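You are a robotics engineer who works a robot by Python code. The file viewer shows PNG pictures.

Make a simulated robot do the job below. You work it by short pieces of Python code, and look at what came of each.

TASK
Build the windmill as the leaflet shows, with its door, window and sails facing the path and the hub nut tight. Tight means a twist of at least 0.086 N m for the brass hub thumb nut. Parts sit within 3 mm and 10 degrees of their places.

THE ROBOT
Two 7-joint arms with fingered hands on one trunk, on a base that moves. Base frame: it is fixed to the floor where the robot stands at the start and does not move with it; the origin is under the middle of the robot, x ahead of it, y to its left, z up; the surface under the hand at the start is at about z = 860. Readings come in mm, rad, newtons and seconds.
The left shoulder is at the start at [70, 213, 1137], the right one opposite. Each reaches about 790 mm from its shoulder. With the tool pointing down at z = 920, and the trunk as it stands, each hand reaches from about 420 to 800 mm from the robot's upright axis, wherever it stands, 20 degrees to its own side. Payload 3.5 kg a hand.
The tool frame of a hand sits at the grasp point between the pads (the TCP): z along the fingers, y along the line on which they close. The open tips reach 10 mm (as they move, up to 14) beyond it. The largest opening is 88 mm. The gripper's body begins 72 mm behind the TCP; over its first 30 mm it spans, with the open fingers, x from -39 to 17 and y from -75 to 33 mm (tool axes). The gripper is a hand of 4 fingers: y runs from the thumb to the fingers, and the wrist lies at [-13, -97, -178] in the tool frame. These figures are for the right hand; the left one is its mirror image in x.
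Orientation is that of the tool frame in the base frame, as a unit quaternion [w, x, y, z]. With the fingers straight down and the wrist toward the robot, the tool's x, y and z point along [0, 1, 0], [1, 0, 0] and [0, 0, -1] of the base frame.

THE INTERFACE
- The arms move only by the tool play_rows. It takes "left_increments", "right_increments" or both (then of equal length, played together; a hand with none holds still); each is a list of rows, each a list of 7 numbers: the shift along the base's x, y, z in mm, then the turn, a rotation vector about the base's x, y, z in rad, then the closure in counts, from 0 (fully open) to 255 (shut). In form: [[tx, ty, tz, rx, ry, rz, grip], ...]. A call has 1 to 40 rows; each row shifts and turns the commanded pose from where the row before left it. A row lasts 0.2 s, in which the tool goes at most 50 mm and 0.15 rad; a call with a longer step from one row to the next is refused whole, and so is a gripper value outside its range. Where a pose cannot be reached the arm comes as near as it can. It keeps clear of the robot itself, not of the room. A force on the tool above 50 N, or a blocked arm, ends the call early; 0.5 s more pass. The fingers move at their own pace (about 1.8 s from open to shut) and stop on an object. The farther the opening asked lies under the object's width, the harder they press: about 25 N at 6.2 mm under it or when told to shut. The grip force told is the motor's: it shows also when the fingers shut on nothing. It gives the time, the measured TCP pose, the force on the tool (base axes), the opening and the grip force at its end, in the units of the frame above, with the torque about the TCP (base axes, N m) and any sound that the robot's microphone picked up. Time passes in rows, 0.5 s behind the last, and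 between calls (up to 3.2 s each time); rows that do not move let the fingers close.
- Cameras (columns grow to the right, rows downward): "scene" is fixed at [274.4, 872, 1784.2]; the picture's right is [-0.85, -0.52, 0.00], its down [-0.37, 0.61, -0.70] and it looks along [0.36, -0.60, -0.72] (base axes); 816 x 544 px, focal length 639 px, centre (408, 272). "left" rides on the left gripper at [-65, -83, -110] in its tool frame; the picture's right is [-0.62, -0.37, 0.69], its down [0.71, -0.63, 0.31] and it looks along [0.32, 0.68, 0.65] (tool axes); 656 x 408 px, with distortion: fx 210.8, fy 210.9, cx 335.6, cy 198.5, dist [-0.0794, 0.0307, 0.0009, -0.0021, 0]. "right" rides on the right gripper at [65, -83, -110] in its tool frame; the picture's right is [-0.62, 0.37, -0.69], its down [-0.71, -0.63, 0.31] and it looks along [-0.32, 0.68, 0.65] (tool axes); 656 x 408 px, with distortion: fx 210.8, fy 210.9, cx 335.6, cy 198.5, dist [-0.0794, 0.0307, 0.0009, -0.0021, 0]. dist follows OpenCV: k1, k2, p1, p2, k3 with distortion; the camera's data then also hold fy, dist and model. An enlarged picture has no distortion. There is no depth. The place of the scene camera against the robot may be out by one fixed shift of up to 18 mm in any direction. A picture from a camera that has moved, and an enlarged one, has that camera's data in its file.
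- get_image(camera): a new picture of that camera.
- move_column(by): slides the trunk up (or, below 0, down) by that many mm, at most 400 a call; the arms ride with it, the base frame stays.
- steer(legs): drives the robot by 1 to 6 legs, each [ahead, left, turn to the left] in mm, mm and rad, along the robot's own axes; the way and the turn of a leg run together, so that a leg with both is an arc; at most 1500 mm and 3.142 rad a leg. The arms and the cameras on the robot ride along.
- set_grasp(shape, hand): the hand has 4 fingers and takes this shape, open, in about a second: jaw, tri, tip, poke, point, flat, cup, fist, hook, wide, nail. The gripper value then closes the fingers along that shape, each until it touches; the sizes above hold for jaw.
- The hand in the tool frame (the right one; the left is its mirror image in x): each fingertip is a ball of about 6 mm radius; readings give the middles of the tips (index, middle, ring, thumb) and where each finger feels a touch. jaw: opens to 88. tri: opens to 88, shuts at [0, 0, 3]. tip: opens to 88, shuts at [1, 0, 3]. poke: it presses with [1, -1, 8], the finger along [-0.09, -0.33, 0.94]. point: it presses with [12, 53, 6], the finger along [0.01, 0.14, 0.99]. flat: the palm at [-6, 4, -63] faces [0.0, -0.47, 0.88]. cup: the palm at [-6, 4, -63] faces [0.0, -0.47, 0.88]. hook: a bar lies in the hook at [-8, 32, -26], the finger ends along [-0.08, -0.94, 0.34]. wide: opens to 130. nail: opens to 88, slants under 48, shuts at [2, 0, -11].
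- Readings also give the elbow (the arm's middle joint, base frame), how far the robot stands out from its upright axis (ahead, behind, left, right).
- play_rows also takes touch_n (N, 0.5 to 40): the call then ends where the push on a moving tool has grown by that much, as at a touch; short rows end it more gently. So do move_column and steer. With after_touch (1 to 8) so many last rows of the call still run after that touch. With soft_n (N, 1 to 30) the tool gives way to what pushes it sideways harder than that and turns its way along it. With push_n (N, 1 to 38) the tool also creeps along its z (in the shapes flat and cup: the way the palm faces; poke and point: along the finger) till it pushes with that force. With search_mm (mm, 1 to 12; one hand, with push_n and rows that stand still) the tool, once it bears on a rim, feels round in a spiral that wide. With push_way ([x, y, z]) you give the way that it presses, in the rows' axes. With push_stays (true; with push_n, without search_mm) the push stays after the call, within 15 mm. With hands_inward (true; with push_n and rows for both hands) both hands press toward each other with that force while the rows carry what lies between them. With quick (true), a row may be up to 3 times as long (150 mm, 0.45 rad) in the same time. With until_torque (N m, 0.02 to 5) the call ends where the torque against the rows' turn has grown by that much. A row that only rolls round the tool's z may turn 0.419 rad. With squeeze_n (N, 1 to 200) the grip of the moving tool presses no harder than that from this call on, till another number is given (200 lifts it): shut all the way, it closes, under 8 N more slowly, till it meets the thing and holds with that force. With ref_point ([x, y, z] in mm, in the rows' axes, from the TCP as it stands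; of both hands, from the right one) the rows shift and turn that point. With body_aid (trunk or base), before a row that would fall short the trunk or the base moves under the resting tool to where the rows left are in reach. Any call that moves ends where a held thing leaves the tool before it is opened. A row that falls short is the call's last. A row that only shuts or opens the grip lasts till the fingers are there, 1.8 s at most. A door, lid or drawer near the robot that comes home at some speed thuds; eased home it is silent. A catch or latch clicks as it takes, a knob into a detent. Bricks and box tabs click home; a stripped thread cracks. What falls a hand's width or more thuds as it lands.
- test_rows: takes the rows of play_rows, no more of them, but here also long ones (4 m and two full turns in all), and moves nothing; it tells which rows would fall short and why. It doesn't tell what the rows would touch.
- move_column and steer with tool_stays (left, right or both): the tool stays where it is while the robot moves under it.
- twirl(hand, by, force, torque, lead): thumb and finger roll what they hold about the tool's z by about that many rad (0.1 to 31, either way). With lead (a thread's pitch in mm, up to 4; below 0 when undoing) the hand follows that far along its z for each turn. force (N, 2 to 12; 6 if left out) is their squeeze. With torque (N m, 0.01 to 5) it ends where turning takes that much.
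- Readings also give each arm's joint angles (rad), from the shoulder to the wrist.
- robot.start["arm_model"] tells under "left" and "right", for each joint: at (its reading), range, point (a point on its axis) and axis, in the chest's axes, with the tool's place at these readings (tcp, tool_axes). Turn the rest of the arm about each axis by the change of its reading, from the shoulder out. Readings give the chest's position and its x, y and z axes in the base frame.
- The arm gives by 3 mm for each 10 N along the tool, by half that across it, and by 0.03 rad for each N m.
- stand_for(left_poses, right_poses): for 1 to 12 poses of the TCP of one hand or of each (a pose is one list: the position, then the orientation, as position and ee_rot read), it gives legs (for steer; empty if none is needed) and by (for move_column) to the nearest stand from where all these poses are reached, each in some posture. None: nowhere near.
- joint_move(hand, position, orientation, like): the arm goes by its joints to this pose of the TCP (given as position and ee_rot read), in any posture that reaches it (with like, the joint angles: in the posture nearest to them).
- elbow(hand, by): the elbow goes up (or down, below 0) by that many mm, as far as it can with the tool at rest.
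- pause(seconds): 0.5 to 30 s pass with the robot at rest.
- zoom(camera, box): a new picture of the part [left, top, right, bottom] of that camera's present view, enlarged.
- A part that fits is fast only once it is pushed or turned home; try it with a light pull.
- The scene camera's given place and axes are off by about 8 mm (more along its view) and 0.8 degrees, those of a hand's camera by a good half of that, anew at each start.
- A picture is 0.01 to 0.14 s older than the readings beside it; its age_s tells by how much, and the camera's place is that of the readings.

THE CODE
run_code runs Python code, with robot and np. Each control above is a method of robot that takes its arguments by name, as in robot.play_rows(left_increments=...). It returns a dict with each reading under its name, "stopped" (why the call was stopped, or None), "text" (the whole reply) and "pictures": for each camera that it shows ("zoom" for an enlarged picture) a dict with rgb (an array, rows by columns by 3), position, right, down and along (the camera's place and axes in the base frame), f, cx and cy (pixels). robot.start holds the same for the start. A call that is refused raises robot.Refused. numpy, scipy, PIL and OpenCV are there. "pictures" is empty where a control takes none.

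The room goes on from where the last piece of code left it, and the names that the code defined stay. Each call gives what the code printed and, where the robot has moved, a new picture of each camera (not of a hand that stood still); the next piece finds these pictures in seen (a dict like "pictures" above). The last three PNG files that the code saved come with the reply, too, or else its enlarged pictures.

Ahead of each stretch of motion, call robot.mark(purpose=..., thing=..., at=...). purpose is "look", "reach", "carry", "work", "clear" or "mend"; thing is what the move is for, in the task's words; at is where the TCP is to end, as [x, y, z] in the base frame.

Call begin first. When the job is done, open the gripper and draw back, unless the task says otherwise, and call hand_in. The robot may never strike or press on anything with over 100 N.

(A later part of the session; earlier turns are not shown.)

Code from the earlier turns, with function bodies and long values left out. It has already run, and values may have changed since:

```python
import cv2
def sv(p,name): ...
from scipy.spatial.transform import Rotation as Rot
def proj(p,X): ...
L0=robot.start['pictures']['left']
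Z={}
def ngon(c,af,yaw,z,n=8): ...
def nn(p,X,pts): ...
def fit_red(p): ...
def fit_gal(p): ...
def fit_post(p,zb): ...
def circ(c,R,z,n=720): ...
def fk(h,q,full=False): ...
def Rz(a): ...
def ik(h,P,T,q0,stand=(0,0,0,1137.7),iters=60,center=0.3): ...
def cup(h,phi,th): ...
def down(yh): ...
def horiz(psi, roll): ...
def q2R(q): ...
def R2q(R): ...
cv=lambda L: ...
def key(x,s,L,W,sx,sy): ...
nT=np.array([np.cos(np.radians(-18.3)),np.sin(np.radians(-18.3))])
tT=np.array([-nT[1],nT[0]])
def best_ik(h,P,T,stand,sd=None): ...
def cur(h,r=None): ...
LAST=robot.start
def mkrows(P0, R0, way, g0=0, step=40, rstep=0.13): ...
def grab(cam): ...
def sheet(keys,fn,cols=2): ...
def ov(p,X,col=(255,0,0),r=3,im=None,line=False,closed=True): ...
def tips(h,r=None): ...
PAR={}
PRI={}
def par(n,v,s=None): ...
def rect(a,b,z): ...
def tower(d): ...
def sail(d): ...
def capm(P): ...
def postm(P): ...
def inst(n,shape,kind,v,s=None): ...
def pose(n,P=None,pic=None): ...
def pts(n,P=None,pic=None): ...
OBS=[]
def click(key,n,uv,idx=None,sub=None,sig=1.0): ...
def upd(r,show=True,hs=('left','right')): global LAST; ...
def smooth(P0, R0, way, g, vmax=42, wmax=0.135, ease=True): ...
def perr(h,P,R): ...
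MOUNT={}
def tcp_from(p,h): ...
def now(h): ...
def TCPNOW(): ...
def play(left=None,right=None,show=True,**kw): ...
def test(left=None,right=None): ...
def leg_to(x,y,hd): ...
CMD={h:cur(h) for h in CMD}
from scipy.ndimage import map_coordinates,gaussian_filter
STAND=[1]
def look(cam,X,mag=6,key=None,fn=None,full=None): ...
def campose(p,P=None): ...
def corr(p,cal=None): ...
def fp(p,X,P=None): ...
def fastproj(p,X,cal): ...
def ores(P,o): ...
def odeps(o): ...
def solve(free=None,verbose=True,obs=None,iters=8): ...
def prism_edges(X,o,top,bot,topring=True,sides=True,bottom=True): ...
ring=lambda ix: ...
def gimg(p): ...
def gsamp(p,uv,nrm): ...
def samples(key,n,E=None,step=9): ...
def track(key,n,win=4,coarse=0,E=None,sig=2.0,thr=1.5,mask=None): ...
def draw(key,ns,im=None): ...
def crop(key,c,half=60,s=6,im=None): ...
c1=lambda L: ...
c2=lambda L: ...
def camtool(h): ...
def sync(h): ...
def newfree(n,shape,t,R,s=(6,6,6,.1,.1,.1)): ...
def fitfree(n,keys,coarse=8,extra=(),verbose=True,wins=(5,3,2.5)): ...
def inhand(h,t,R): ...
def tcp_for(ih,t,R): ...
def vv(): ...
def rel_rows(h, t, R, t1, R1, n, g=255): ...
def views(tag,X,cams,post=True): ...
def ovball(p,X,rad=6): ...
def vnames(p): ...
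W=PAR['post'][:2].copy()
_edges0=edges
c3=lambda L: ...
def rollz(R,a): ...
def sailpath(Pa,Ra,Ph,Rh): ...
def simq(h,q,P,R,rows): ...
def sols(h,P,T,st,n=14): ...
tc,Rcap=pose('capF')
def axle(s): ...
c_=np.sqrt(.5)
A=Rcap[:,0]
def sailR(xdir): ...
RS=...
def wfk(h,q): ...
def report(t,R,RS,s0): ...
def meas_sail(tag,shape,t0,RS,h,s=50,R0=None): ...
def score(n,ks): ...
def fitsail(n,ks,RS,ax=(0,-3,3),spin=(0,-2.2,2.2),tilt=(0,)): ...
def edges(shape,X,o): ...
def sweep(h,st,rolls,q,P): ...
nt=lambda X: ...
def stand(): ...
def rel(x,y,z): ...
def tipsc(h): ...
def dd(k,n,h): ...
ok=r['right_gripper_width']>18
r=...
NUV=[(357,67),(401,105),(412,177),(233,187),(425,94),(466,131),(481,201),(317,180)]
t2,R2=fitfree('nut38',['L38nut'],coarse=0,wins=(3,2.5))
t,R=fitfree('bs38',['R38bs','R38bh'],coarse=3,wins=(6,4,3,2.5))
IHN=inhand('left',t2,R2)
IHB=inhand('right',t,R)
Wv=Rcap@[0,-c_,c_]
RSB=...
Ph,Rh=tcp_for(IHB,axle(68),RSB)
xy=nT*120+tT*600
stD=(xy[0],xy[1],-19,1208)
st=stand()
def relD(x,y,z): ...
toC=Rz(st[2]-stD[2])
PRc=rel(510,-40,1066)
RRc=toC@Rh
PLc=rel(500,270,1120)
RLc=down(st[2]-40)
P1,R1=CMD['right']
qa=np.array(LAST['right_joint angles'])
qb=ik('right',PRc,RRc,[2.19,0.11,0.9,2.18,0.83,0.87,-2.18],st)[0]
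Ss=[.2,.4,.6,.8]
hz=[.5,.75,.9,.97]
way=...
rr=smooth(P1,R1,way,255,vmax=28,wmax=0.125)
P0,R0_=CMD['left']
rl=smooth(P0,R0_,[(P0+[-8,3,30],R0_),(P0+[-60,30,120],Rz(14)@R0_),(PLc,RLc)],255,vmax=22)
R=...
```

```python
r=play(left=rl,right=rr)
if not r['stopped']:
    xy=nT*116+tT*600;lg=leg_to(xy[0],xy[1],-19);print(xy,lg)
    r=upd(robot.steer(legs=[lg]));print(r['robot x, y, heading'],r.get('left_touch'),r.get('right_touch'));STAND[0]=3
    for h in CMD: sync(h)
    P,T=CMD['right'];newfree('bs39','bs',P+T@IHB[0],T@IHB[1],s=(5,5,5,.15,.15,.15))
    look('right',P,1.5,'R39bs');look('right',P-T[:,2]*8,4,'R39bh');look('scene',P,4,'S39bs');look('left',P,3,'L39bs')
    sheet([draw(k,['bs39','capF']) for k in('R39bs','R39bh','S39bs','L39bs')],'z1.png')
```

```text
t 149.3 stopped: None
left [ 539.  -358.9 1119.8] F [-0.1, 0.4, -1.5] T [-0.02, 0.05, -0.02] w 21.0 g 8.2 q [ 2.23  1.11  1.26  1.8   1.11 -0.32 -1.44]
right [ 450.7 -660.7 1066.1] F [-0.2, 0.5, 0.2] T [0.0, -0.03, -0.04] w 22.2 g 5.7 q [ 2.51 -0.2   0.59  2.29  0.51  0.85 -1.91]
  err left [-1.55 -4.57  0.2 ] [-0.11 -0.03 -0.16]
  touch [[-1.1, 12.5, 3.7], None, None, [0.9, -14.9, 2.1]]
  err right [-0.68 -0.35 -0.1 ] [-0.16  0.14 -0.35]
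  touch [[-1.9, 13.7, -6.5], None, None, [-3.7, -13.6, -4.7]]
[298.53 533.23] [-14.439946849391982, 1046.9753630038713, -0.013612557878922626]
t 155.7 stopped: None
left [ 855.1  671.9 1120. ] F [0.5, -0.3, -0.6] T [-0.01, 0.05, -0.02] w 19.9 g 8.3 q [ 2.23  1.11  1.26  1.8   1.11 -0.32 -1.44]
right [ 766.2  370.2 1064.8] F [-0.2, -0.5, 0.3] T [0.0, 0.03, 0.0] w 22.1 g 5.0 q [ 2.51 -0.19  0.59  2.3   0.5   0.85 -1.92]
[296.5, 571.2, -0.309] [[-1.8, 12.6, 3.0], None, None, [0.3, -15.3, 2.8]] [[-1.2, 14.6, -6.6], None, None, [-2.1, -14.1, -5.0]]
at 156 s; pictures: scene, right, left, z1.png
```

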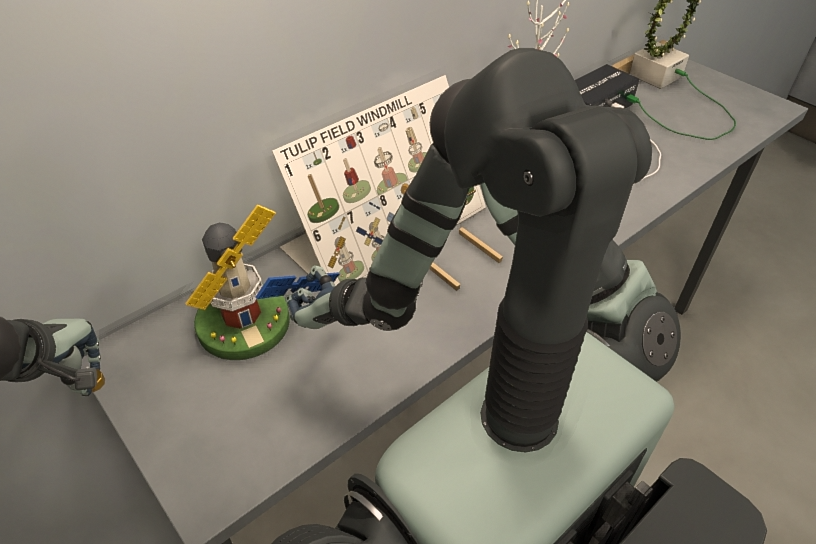

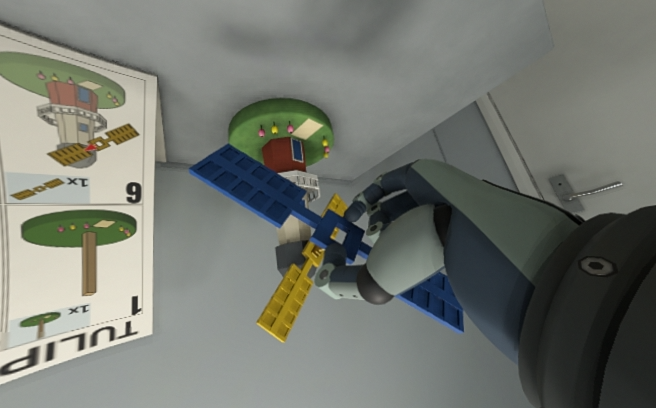

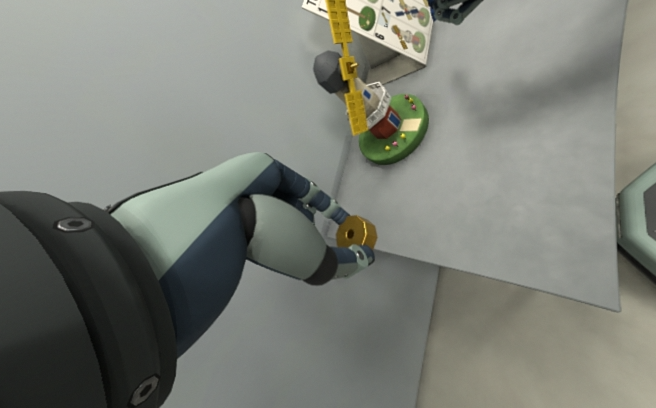

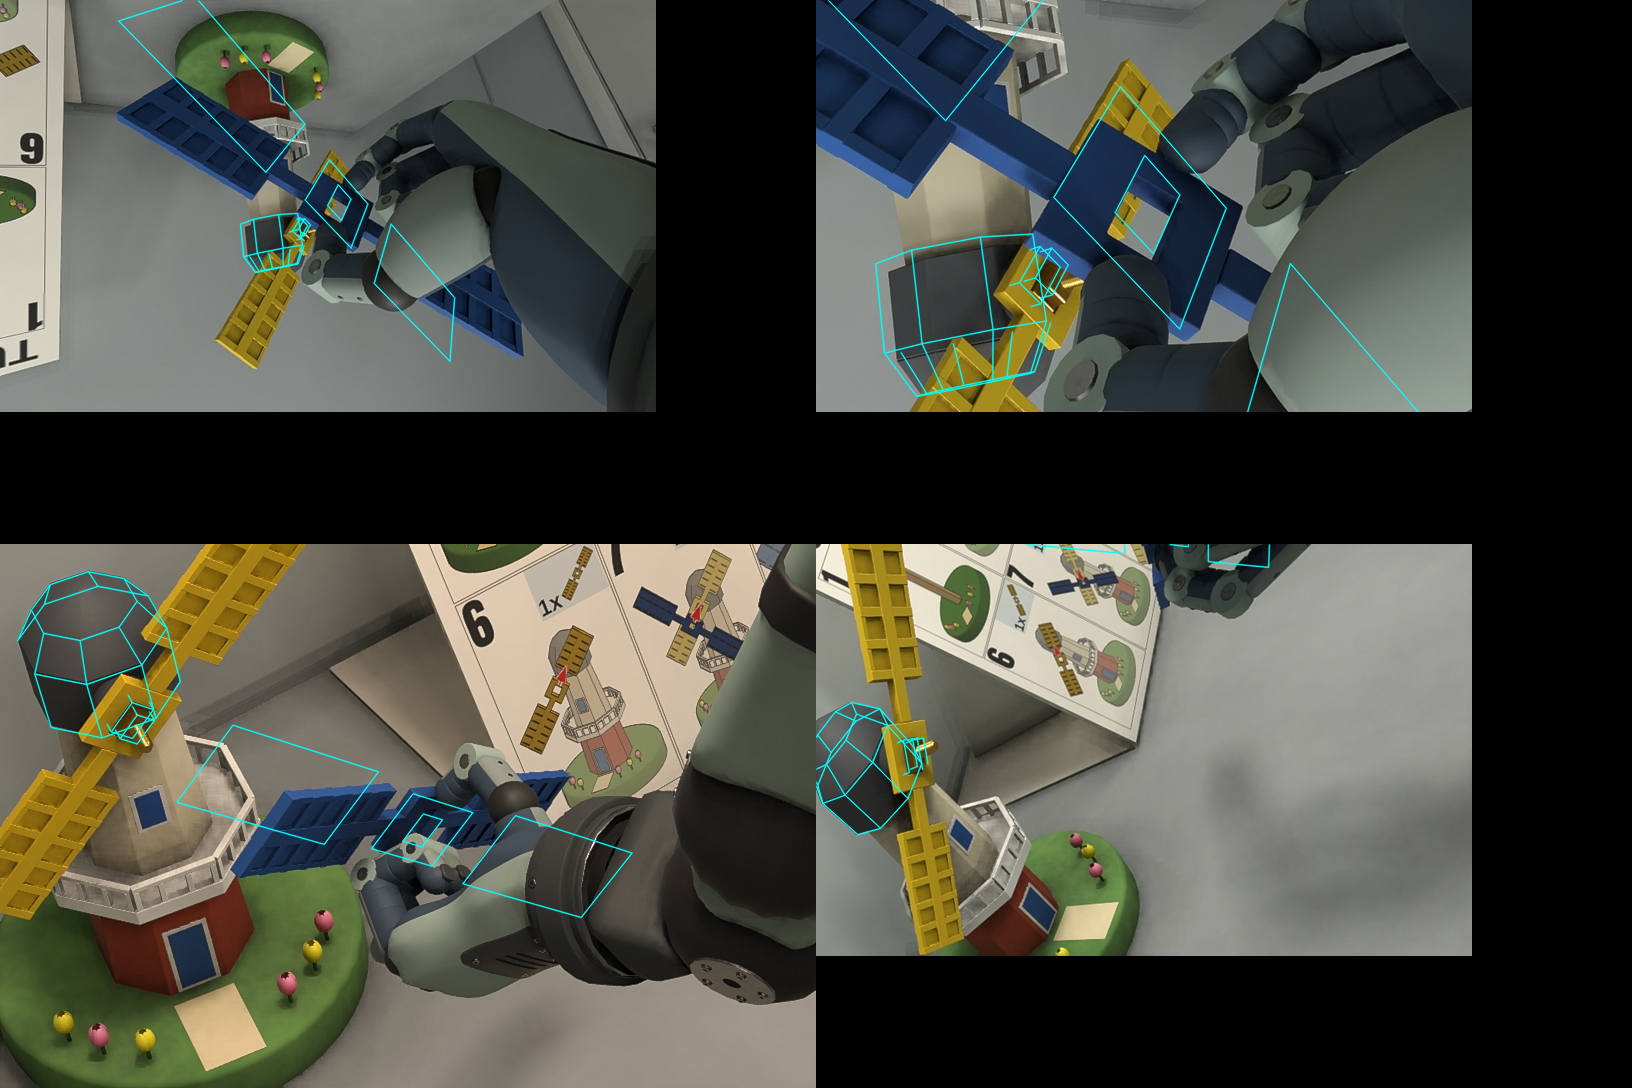

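```python
look('scene',P,6,'S39bh')
v0=PAR['bs39'].copy();Rb_=Rot.from_rotvec(v0[3:]).as_matrix();ks=['R39bs','R39bh','S39bs','S39bh'];res=[]
track('R39bh','capF',3,coarse=16,E=_edges0('cap',pts('capF'),campose(Z['R39bh'])[0]),mask=lambda m:m[:,0]<185)
PRI['bs39']=(v0.copy(),np.array([6,6,6,.6,.6,.6]))
for a in (-35,-28,-21,21,28,35):
    c=np.array([0,0,3.]);Rn_=Rb_@Rot.from_euler('y',a,degrees=True).as_matrix();PAR['bs39']=np.r_[v0[:3]+Rb_@c-Rn_@c,Rot.from_matrix(Rn_).as_rotvec()]
    fitfree('bs39',ks,coarse=6,wins=(10,7,4,3),verbose=False);res.append((score('bs39',ks),a,PAR['bs39'].copy()))
res.sort(key=lambda x:-x[0]);print([(round(x[0]),x[1]) for x in res]);PAR['bs39']=res[0][2]
t,R=fitfree('bs39',ks,coarse=0,wins=(4,3,2.5),extra=vv()+['st3'])
ih=inhand('right',t,R);print(ih[0],np.degrees(Rot.from_matrix(ih[1]@IHB[1].T).as_rotvec()),LAST['right_fingertips'],PAR['st3'],[(n,PAR[n][:3]) for n in vv()])
sheet([draw(k,['bs39']) for k in ks],'z1.png');sv(Z['R39bh'],'z2.png')
a=np.array(robot.start['pictures']['scene']['rgb']).astype(int);b=np.array(seen['scene']['rgb']).astype(int)
sv(cv2.resize(np.hstack([a[0:200,480:816],b[0:200,480:816]]).astype(np.uint8),None,fx=2,fy=2),'z3.png')
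```

```text
[(1549, -21), (1227, -28), (735, -35), (668, 35), (542, 21), (523, 28)]
bs39 [(77, 118), (71, 120), (71, 116), (79, 161)] {'R39bs': 1.4, 'R39bh': 1.4, 'S39bs': 1.2, 'S39bh': 1.2} sd [0.19 0.21 0.24] [0.23 0.11 0.18]
  at [ 764.56  370.17 1066.98] yaw 88.15 tilt [-54.26  12.47]
[ 0.4  -2.02 -1.84] [  0.18 -20.08  -3.94] [[2.2, 16.8, -9.8], [-6.5, -2.2, -48.2], [-21.0, -4.2, -52.8], [0.6, -18.9, -10.9]] [-1.02 -2.5  -0.05] [('v_right53', array([-0.97, -1.93,  0.09])), ('v_left53', array([0., 0., 0.]))]
at 156 s; pictures: z1.png, z2.png, z3.png
```

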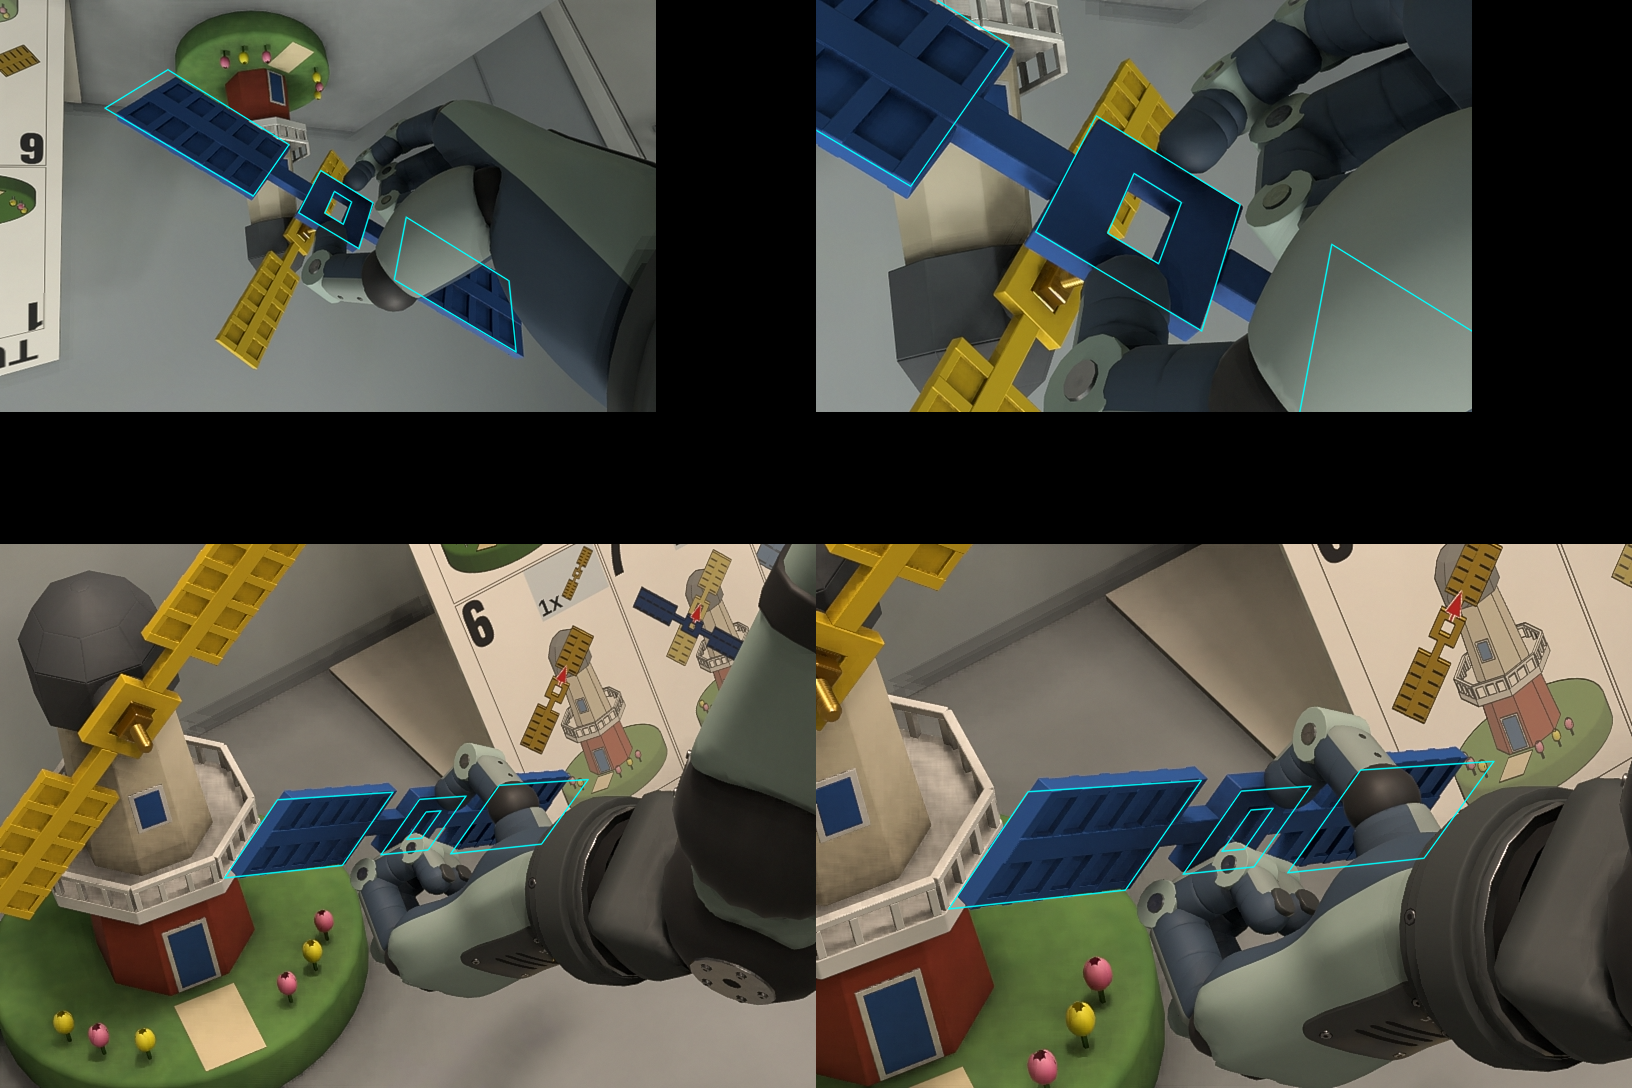

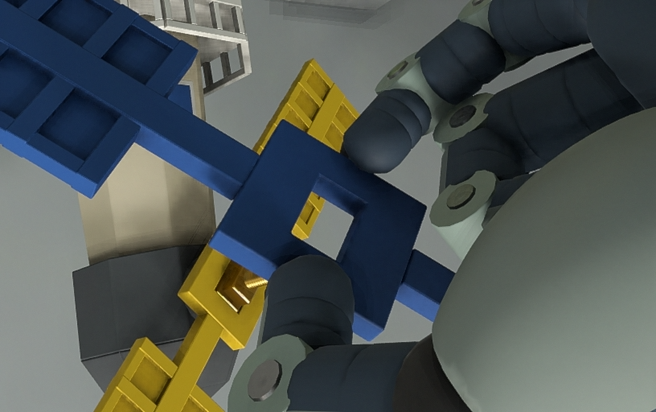

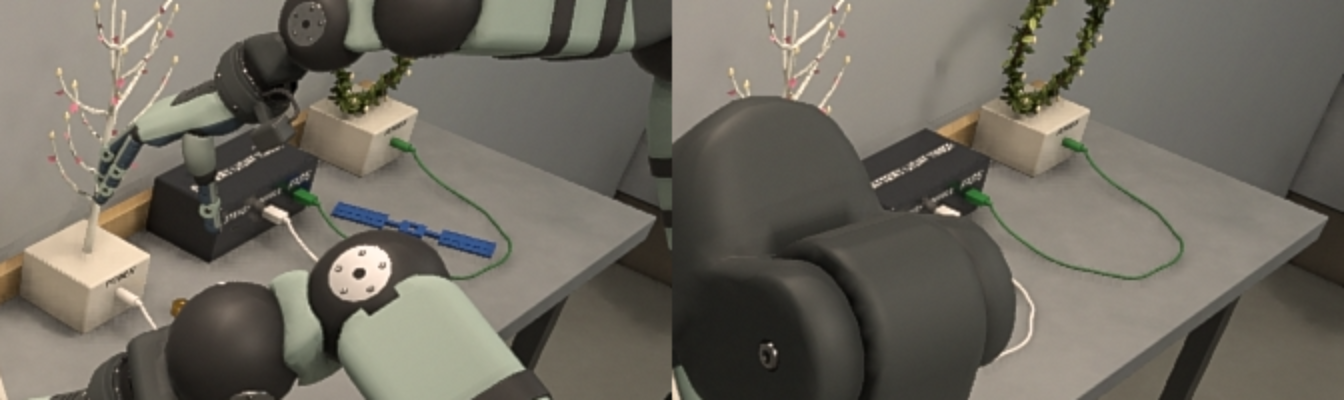

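```python
OBS[:]=[o for o in OBS if o[1]!='bs39']
look('right',[*W,905],3,'R39post');look('left',[*W,905],3.5,'L39post');look('left',axle(30),5,'L39cap')
track('R39post','post',3,coarse=14,E=ring([8,9,10,11]));track('R39post','redF',3,coarse=14);track('L39post','post',3,coarse=8,E=ring([8,9,10,11]));track('L39post','redF',3,coarse=8);track('L39cap','capF',3,coarse=8,E=_edges0('cap',pts('capF'),campose(Z['L39cap'])[0]))
solve(free=vv()+['st3'],verbose=True)
print(click('R39bs','bs39',[(121,112),(176,78),(289,146),(252,194)],sub=range(8,16)))
print(click('R39bh','bs39',[(282,120),(427,208),(385,328),(218,230),(320,174),(366,203),(292,233),(197,49),(98,186)],sub=range(16),sig=1.5))
print(click('S39bh','bs39',[(217,248),(144,362),(387,236),(312,345),(652,212)],sub=range(8,16),sig=1.5))
solve(free=['bs39'],verbose=['bs39']);OBS[:]=[o for o in OBS if o[1]!='bs39']
t,R=fitfree('bs39',ks,coarse=0,wins=(3,2.5),extra=vv()+['st3'])
ih=inhand('right',t,R);print(ih[0],np.degrees(Rot.from_matrix(ih[1]@IHB[1].T).as_rotvec()))
sheet([draw(k,['bs39','capF']) for k in ks[:2]]+[draw('S39bh','bs39'),draw('R39post',['post','redF'])],'z1.png')
```

```text
{'R39bh:capF': 0.7, 'R39post:post': 0.5, 'R39post:redF': 1.1, 'L39post:post': 1.4, 'L39post:redF': 1.2, 'L39cap:capF': 1.3}
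v_right53 [-1.09 -2.21  0.46  0.   -0.    0.  ] +- [0.63 0.5  0.6  0.   0.   0.  ]
v_left53 [ 1.46  0.65  1.57 -0.   -0.    0.  ] +- [0.58 0.64 0.56 0.   0.   0.  ]
st3 [ 0.35 -2.63 -0.04] +- [0.64 0.66 0.09]
[10, 9, 13, 14]
[1, 0, 3, 2, 5, 4, 6, 13, 14]
[11, 8, 15, 12, 10]
{'R39bs:bs39': 1.7, 'R39bh:bs39': 1.1, 'S39bh:bs39': 2.3}
bs39 [ 767.19  370.82 1066.97   -0.93   -1.62    0.46] +- [0.2  0.09 0.1  0.01 0.   0.01]
bs39 [(88, 119), (85, 120), (68, 112), (79, 161)] {'R39bs': 0.5, 'R39bh': 0.9, 'S39bs': 0.6, 'S39bh': 0.9} sd [0.17 0.17 0.2 ] [0.18 0.14 0.17]
  at [ 767.1   370.65 1066.88] yaw 92.22 tilt [-54.24  10.38]
[-0.73 -0.89  0.19] [ -0.17 -22.86  -2.2 ]
at 156 s; pictures: z1.png
```

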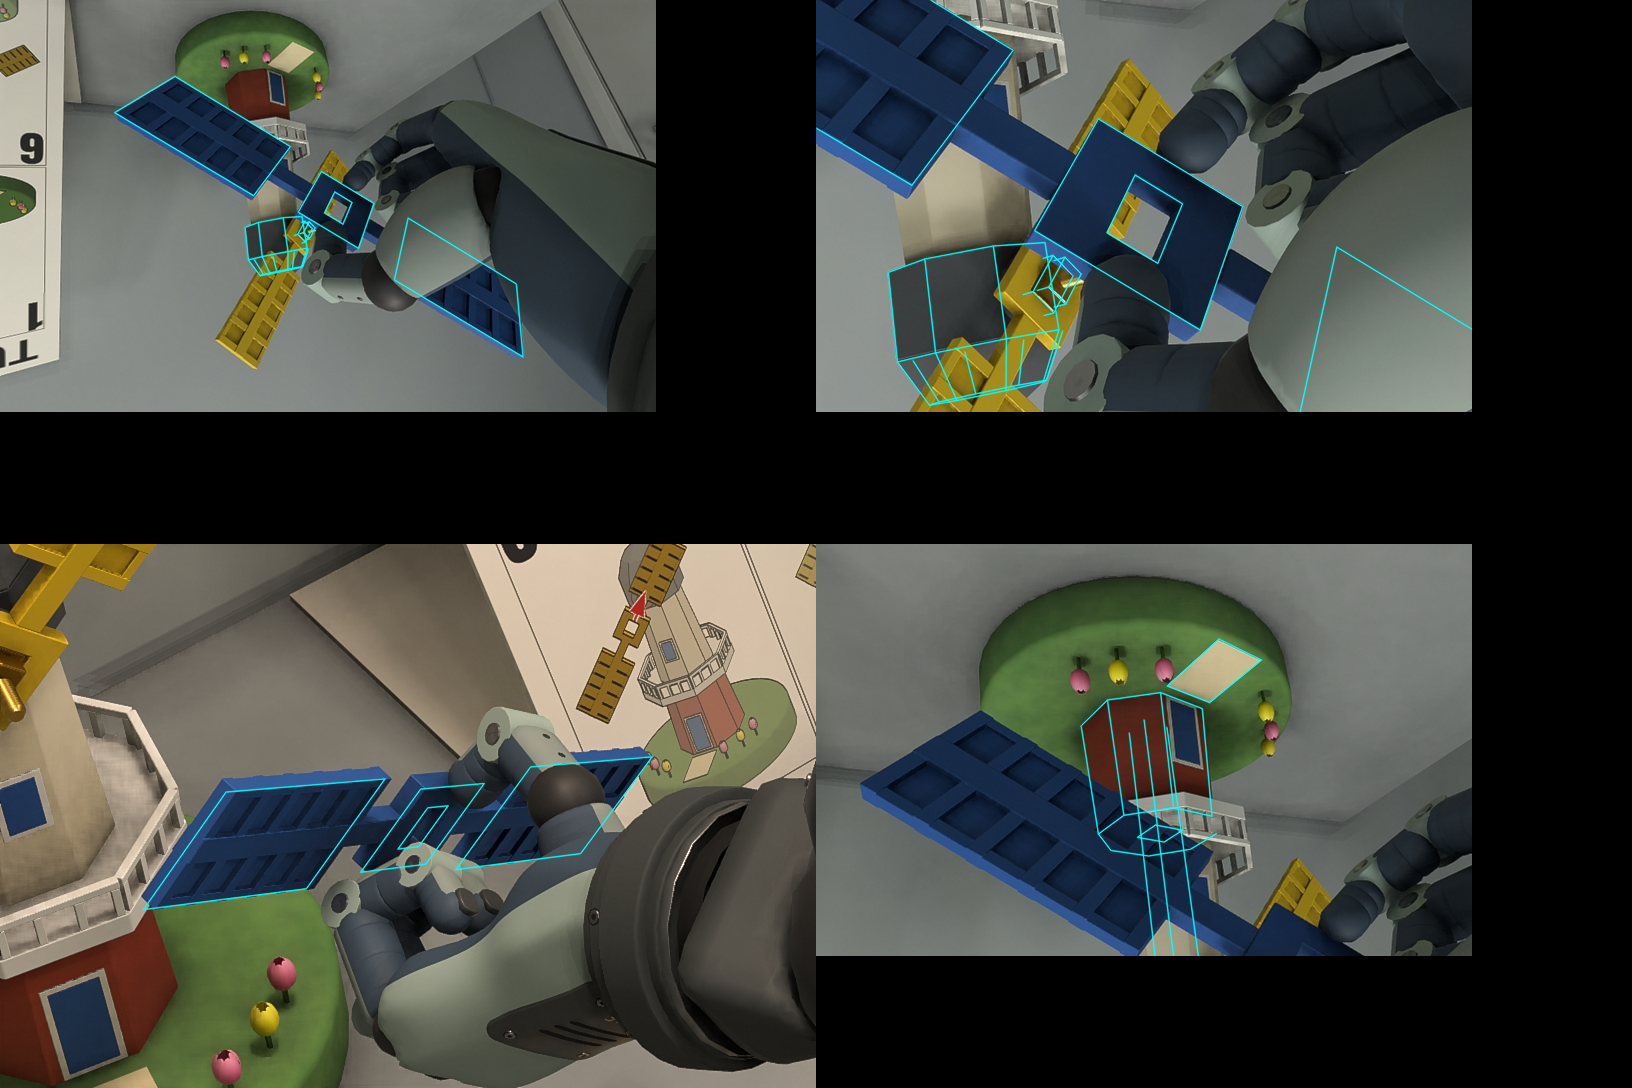

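```python
IHB2=ih;Ph,Rh=tcp_for(IHB2,axle(70),RSB);print(Ph,'y',Rh[:,1],'z',Rh[:,2])
P1,R1=CMD['right'];st=stand()
rr=smooth(P1,R1,[(Ph+A*45,Rh),(Ph,Rh)],255,vmax=16,wmax=0.055)
print(len(rr),robot.test_rows(right_increments=rr+[[*(-A*30),0,0,0,255],[*(A*50),0,0,0,255]])['text'])
for P,R,q,e,m,Wp in simq('right',np.array(LAST['right_joint angles']),P1,R1,rr)[::3]:
    t_=P+R@IHB2[0];x_=(R@IHB2[1])[:,0];print(P.round(),q,round(e,1),round(m,2),'tips along',[int((t_+x_*s_-axle(0))@A) for s_ in(105,-105)],'wrist',Wp[5].round(),'cam',(P+R@MOUNT['right'][0]).round())
```

```text
[ 871.06  398.05 1061.34] y [ 0.33  0.64 -0.7 ] z [ 0.67 -0.68 -0.31]
12 every row is in reach
right fingertips at the last pose, as now bent (base frame): [[851.0, 425.0, 1050.0], [826.0, 442.0, 1081.0], [830.0, 450.0, 1093.0], [839.0, 404.0, 1076.0]]
[ 770.  379. 1065.] [ 2.27  0.07  0.86  2.23  0.84  0.84 -2.05] 0.0 0.28 tips along [189, 109] wrist [ 589.  411. 1153.] cam [ 623.  340. 1085.]
[ 789.  409. 1063.] [ 2.21 -0.02  1.01  2.04  1.02  0.62 -1.92] 0.0 0.38 tips along [171, 122] wrist [ 622.  455. 1168.] cam [ 641.  385. 1094.]
[ 816.  419. 1061.] [ 2.18 -0.09  1.04  1.81  1.03  0.42 -1.93] 0.0 0.32 tips along [136, 119] wrist [ 665.  478. 1183.] cam [ 670.  411. 1104.]
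[ 849.  414. 1061.] [ 2.14 -0.11  1.01  1.61  0.98  0.3  -2.02] 0.0 0.29 tips along [96, 96] wrist [ 707.  478. 1191.] cam [ 705.  412. 1110.]
at 156 s; pictures: scene
```

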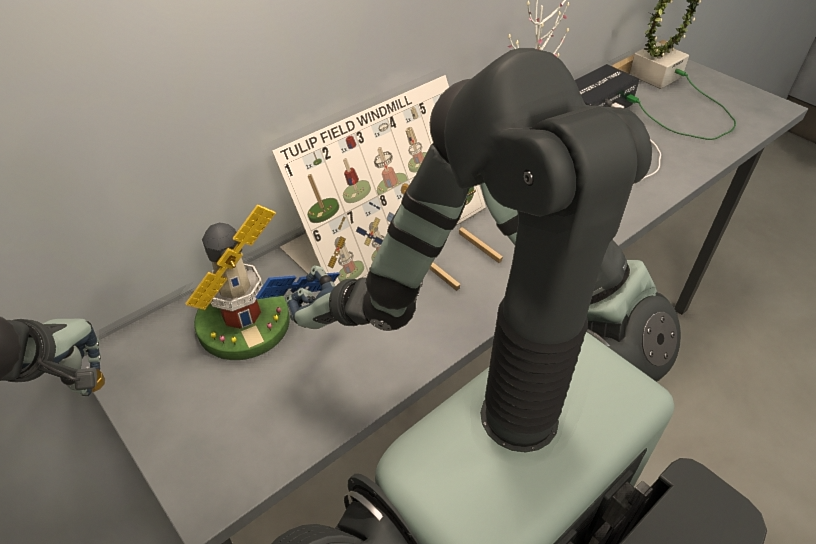

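```python
robot.mark(purpose='carry',thing='blue sail',at=list(map(float,Ph-A*28.5)))
r=play(right=rr)
def refs(tag,h):
    o='right' if h=='left' else 'left'
    look(h,[*W,905],2.5,'H%sp'%tag);look(o,[*W,930],3.5,'O%sp'%tag);look(h,axle(25),4,'H%sc'%tag);look(o,axle(25),5,'O%sc'%tag)
    for c,w in((6,4),(0,2.5)):
        for k in('H%sc'%tag,'O%sc'%tag):
            try: track(k,'capF',w,coarse=c,E=_edges0('cap',pts('capF'),campose(Z[k])[0]))
            except Exception as e: print(k,e)
        for k in('H%sp'%tag,'O%sp'%tag):
            try: track(k,'post',w,coarse=c,E=ring([8,9,10,11]));track(k,'redF',w,coarse=c)
            except Exception as e: print(k,e)
        solve(free=vv(),verbose=False)
    print([(n,PAR[n][:3]) for n in vv()])
    sheet([draw('H%sc'%tag,'capF'),draw('O%sc'%tag,'capF'),draw('H%sp'%tag,['post','redF']),draw('O%sp'%tag,['post','redF'])],'z2.png')
refs('40','right')
P,T=CMD['right'];newfree('bs40','bs',P+T@IHB2[0],T@IHB2[1],s=(5,5,5,.3,.3,.3))
look('right',axle(70),1.5,'H40s');look('right',axle(72),4,'H40h');look('left',axle(70),2.6,'O40s');look('scene',axle(70),4,'S40s')
sheet([draw(k,'bs40') for k in('H40s','H40h','O40s','S40s')],'z1.png')
```

```text
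t 158.5 stopped: None
right [ 873.1  397.5 1061.3] F [1.1, -0.3, -1.7] T [-0.02, -0.03, -0.01] w 22.1 g 5.5 q [ 2.27 -0.2   0.79  1.6   0.75  0.18 -1.94]
  err right [-2.04  0.55  0.04] [ 0.16 -0.02 -0.04]
  touch [[-2.1, 14.6, -6.2], None, None, [-2.4, -12.6, -4.4]]
[('v_right54', array([-0.72, -1.22, -1.29])), ('v_left54', array([-0.17,  1.31, -0.46]))]
at 159 s; pictures: scene, right, z2.png, z1.png
```

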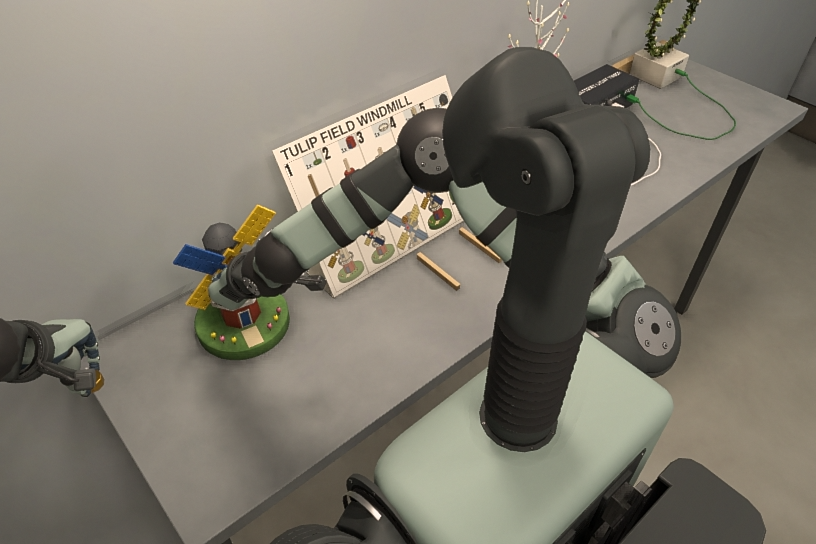

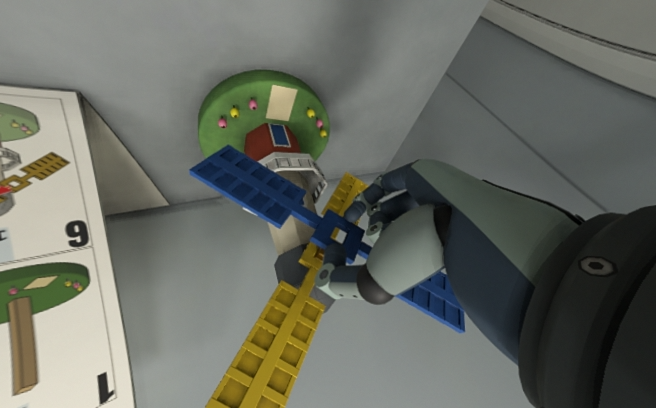

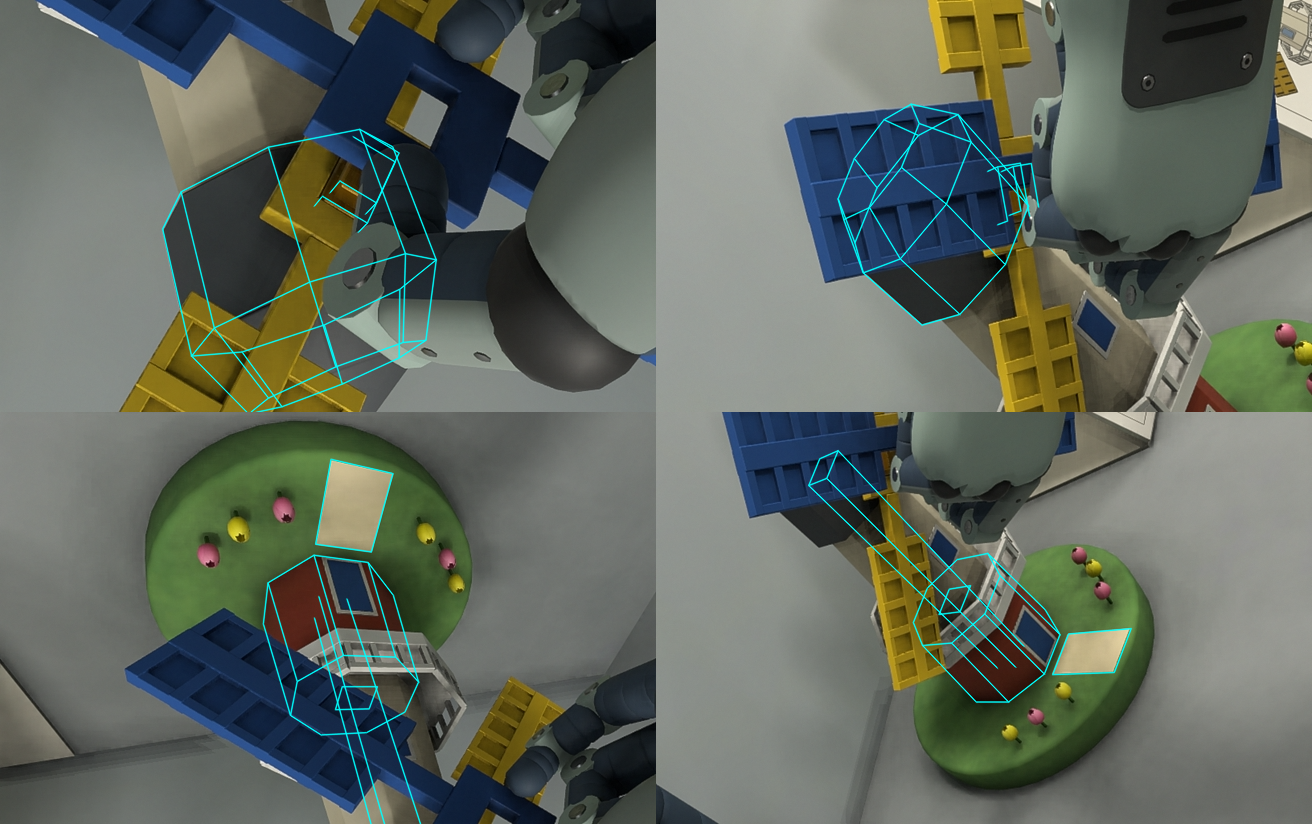

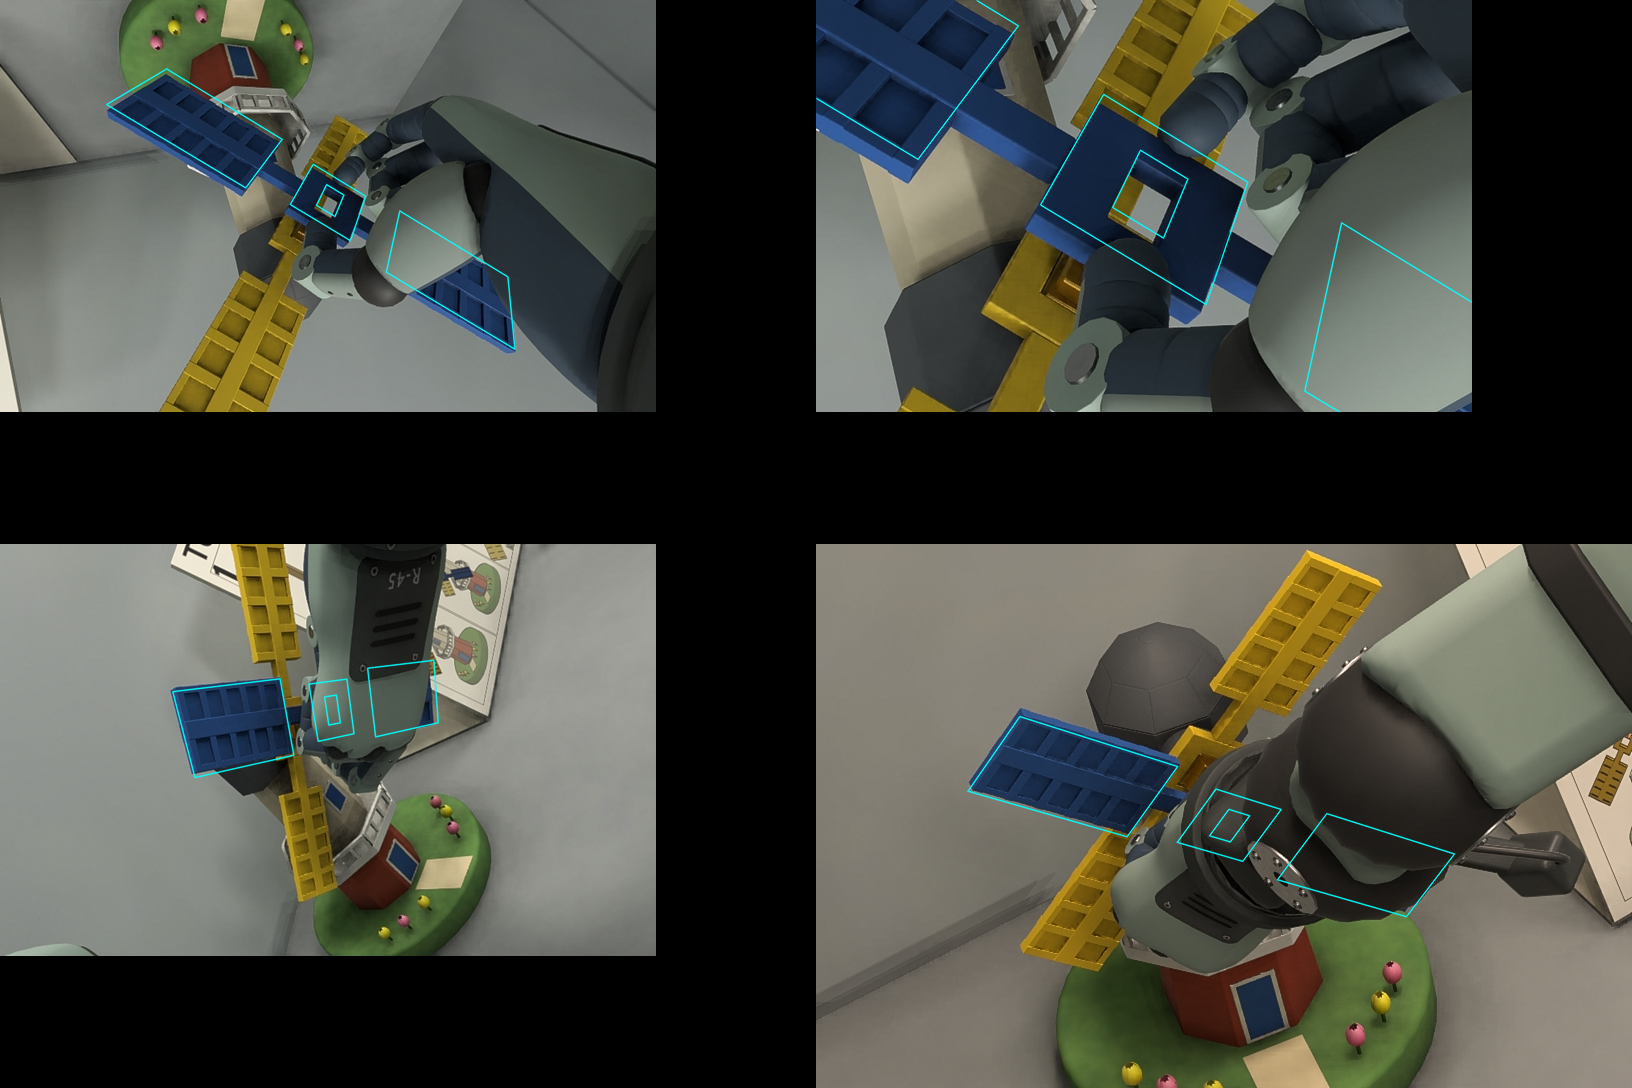

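```python
def carry_pose(n_old,k_old,k_new):
    o0,R0c=campose(Z[k_old]);o1,R1c=campose(Z[k_new]);t,R=pose(n_old);M=R1c@R0c.T;return o1+M@(t-o0),M@R
def colmask(key,col):
    im=gaussian_filter(np.asarray(Z[key]['rgb'],float),(1,1,0));r_,g_,b_=im[...,0],im[...,1],im[...,2]
    m={'y':(r_>1.8*b_)&(g_>1.4*b_)&(r_>g_),'b':(b_>1.9*r_)&(b_>1.3*g_)}[col]
    from scipy.ndimage import binary_dilation
    m=binary_dilation(m,iterations=3)
    return lambda uv:m[np.clip(uv[:,1].round().astype(int),0,m.shape[0]-1),np.clip(uv[:,0].round().astype(int),0,m.shape[1]-1)]
def fitc(n,ks,col,extra=(),wins=(4,3,2.5),coarse=0):
    ms={k:colmask(k,col) for k in ks}
    for i,w in enumerate(wins):
        cnt=[track(k,n,w,coarse=coarse if i==0 else 0,mask=ms[k]) for k in ks];sd=solve(free=[n,*extra],verbose=False)
    print(n,cnt,{o[0]:round(float(np.median(np.abs(ores(PAR,o)))*1.48*o[-1]),1) for o in OBS if o[1]==n},'sd',sd[n][:3],np.degrees(sd[n][3:]));return pose(n)
def rep(t,R,RS): 
    report(t,R,RS,0);print('in part axes (long,across,normal): rot',RS.T@np.degrees(Rot.from_matrix(R@RS.T).as_rotvec()),'pos',RS.T@(t-axle(0)))
vall=[n for n in PAR if n.startswith('v_') and n[-2:] in('53','54')]
rep(*fitc('ysF',['S36','S36h','R39bs','L39cap','L39bs','H40s','H40c','O40s','O40c','S40s'],'y',extra=vall+['st3']),RS)
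t,R=carry_pose('bs39','R39bh','H40h');newfree('bs40','bs',t,R,s=(5,5,5,.3,.3,.3))
t,R=fitc('bs40',['H40s','H40h','O40s','O40c','S40s'],'b',extra=vv());rep(t,R,RSB)
sheet([draw(k,['bs40','ysF']) for k in('H40s','H40h','O40c','S40s')],'z1.png')
```

```text
ysF [(119, 130), (123, 139), (51, 71), (72, 87), (84, 95), (47, 84), (46, 119), (60, 88), (37, 87), (83, 130)] {'S35': 0.6, 'S36': 0.4, 'S36h': 0.8, 'R39bs': 1.4, 'L39cap': 1.0, 'L39bs': 0.6, 'H40s': 0.7, 'H40c': 0.8, 'O40s': 0.5, 'O40c': 0.6, 'S40s': 0.7} sd [0.09 0.08 0.09] [0.16 0.12 0.15]
along 35.66 side -0.16 up -0.69 rot err (along,side,up) deg [-0.2   0.73  0.45]
in part axes (long,across,normal): rot [ 0.83 -0.19 -0.2 ] pos [-0.6  -0.38 35.66]
bs40 [(87, 118), (83, 119), (42, 98), (55, 162), (32, 132)] {'H40s': 0.5, 'H40h': 0.7, 'O40s': 0.9, 'O40c': 0.7, 'S40s': 1.1} sd [0.15 0.09 0.1 ] [0.31 0.12 0.22]
along 68.27 side 0.42 up 0.53 rot err (along,side,up) deg [-0.35  0.7   0.53]
in part axes (long,across,normal): rot [-0.12 -0.86 -0.35] pos [ 0.07 -0.67 68.27]
at 159 s; pictures: z1.png
```

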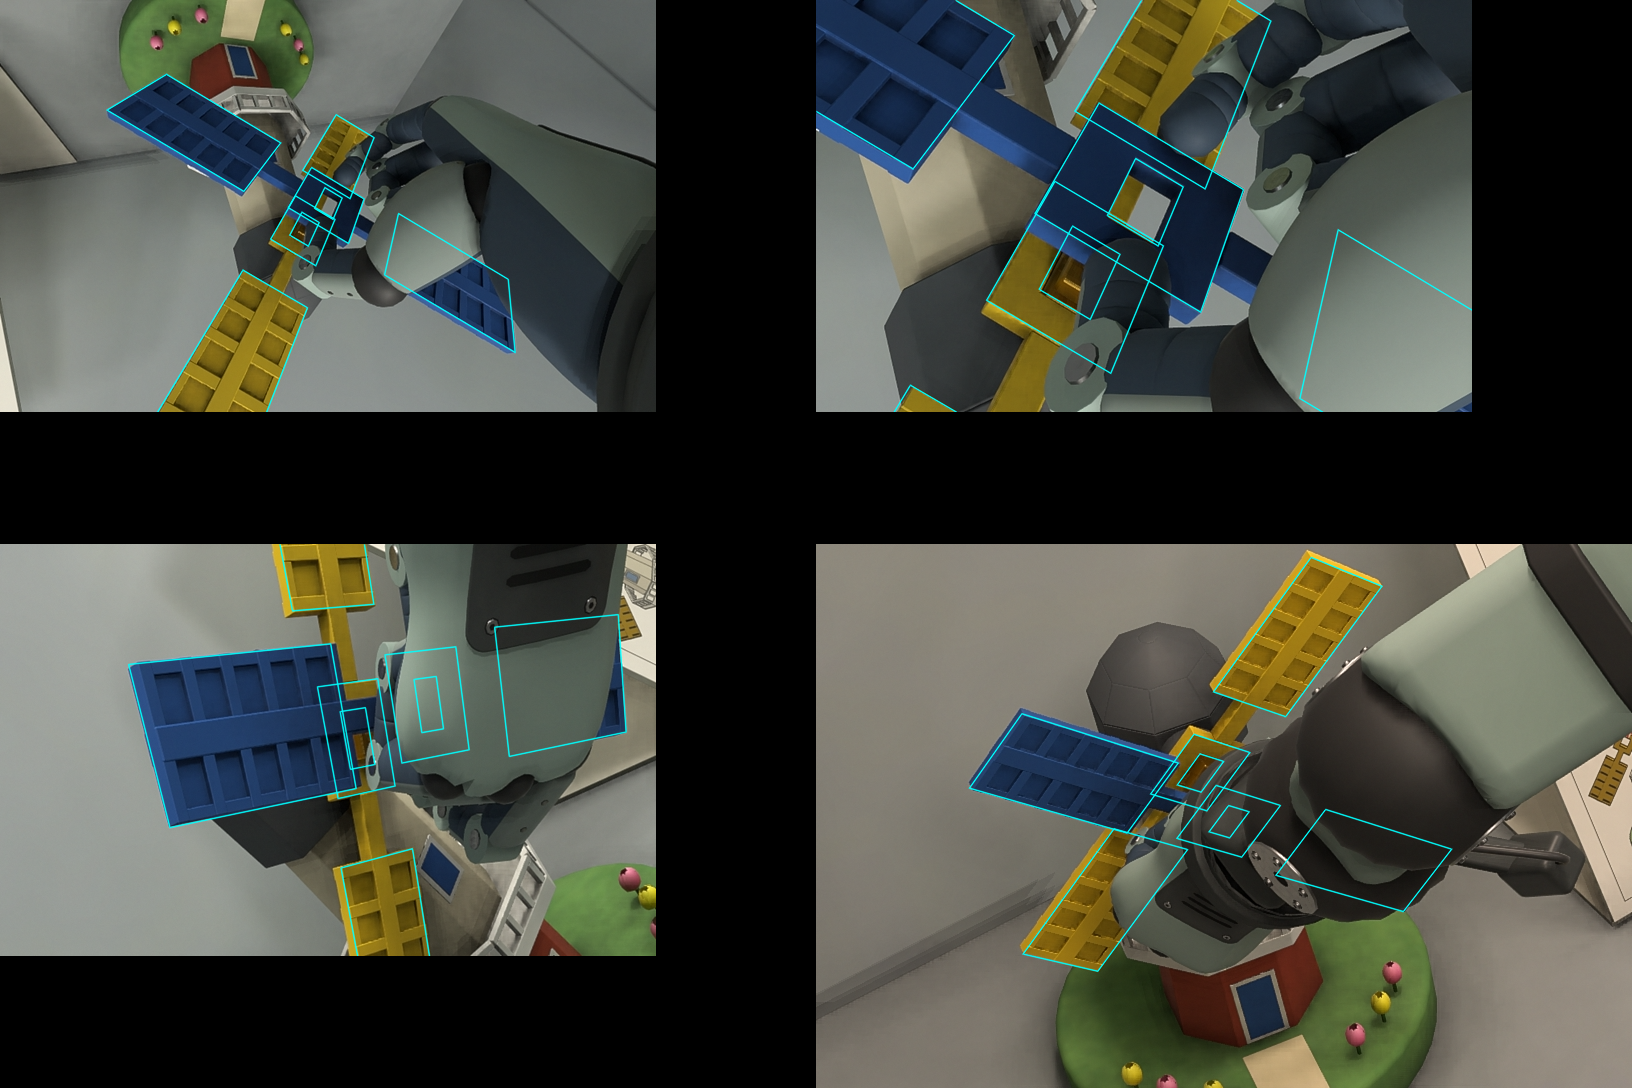

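```python
r1,_=rel_rows('right',t,R,axle(62),RSB,2)
r=play(right=r1+[[*(-A*4.1),0,0,0,255]]*3,touch_n=2.5)
def measB(tag,prev,pk,s):
    refs(tag,'right')
    look('right',axle(s),1.5,'H%ss'%tag);look('right',axle(s),4,'H%sh'%tag);look('left',axle(s),2.6,'O%ss'%tag);look('scene',axle(s),4,'S%ss'%tag)
    for c,w in((4,4),(0,2.5)):
        for k in('H%ss'%tag,'H%sc'%tag,'O%ss'%tag,'O%sc'%tag): track(k,'ysF',w,coarse=c,mask=colmask(k,'y'))
        solve(free=vv(),verbose=False)
    n='bs'+tag;t,R=carry_pose(prev,pk,'H%sh'%tag);newfree(n,'bs',t,R,s=(5,5,5,.3,.3,.3))
    t,R=fitc(n,['H%ss'%tag,'H%sh'%tag,'O%ss'%tag,'O%sc'%tag,'S%ss'%tag],'b',extra=vv(),wins=(7,4,3,2.5));rep(t,R,RSB)
    sheet([draw(k,[n,'ysF']) for k in('H%ss'%tag,'O%sc'%tag,'S%ss'%tag)]+[draw('H%sh'%tag,n)],'z1.png');sv(Z['H%sh'%tag],'z2.png');return t,R
t,R=measB('41','bs40','H40h',52)
```

```text
t 159.9 stopped: None
right [ 888.7  390.7 1059.9] F [-0.4, -0.3, 0.0] T [-0.03, -0.02, 0.01] w 22.1 g 5.2 q [ 2.23 -0.2   0.78  1.51  0.75  0.14 -2.  ]
  err right [-1.25 -1.38  0.96] [-0.08  0.01 -0.04]
  touch [[-2.4, 13.7, -6.3], None, None, [-1.9, -13.7, -4.9]]
[('v_right55', array([-1.51, -0.77,  2.18])), ('v_left55', array([-0.3 ,  1.38, -0.56]))]
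bs41 [(86, 119), (81, 118), (36, 95), (41, 158), (47, 131)] {'H41s': 0.7, 'H41h': 0.8, 'O41s': 1.1, 'O41c': 1.3, 'S41s': 1.9} sd [0.14 0.08 0.1 ] [0.3  0.13 0.22]
along 49.36 side -1.94 up -0.39 rot err (along,side,up) deg [-0.02  0.69 -0.2 ]
in part axes (long,across,normal): rot [-0.63 -0.35 -0.02] pos [ 1.1   1.65 49.36]
at 160 s; pictures: scene, right, z1.png, z2.png
```

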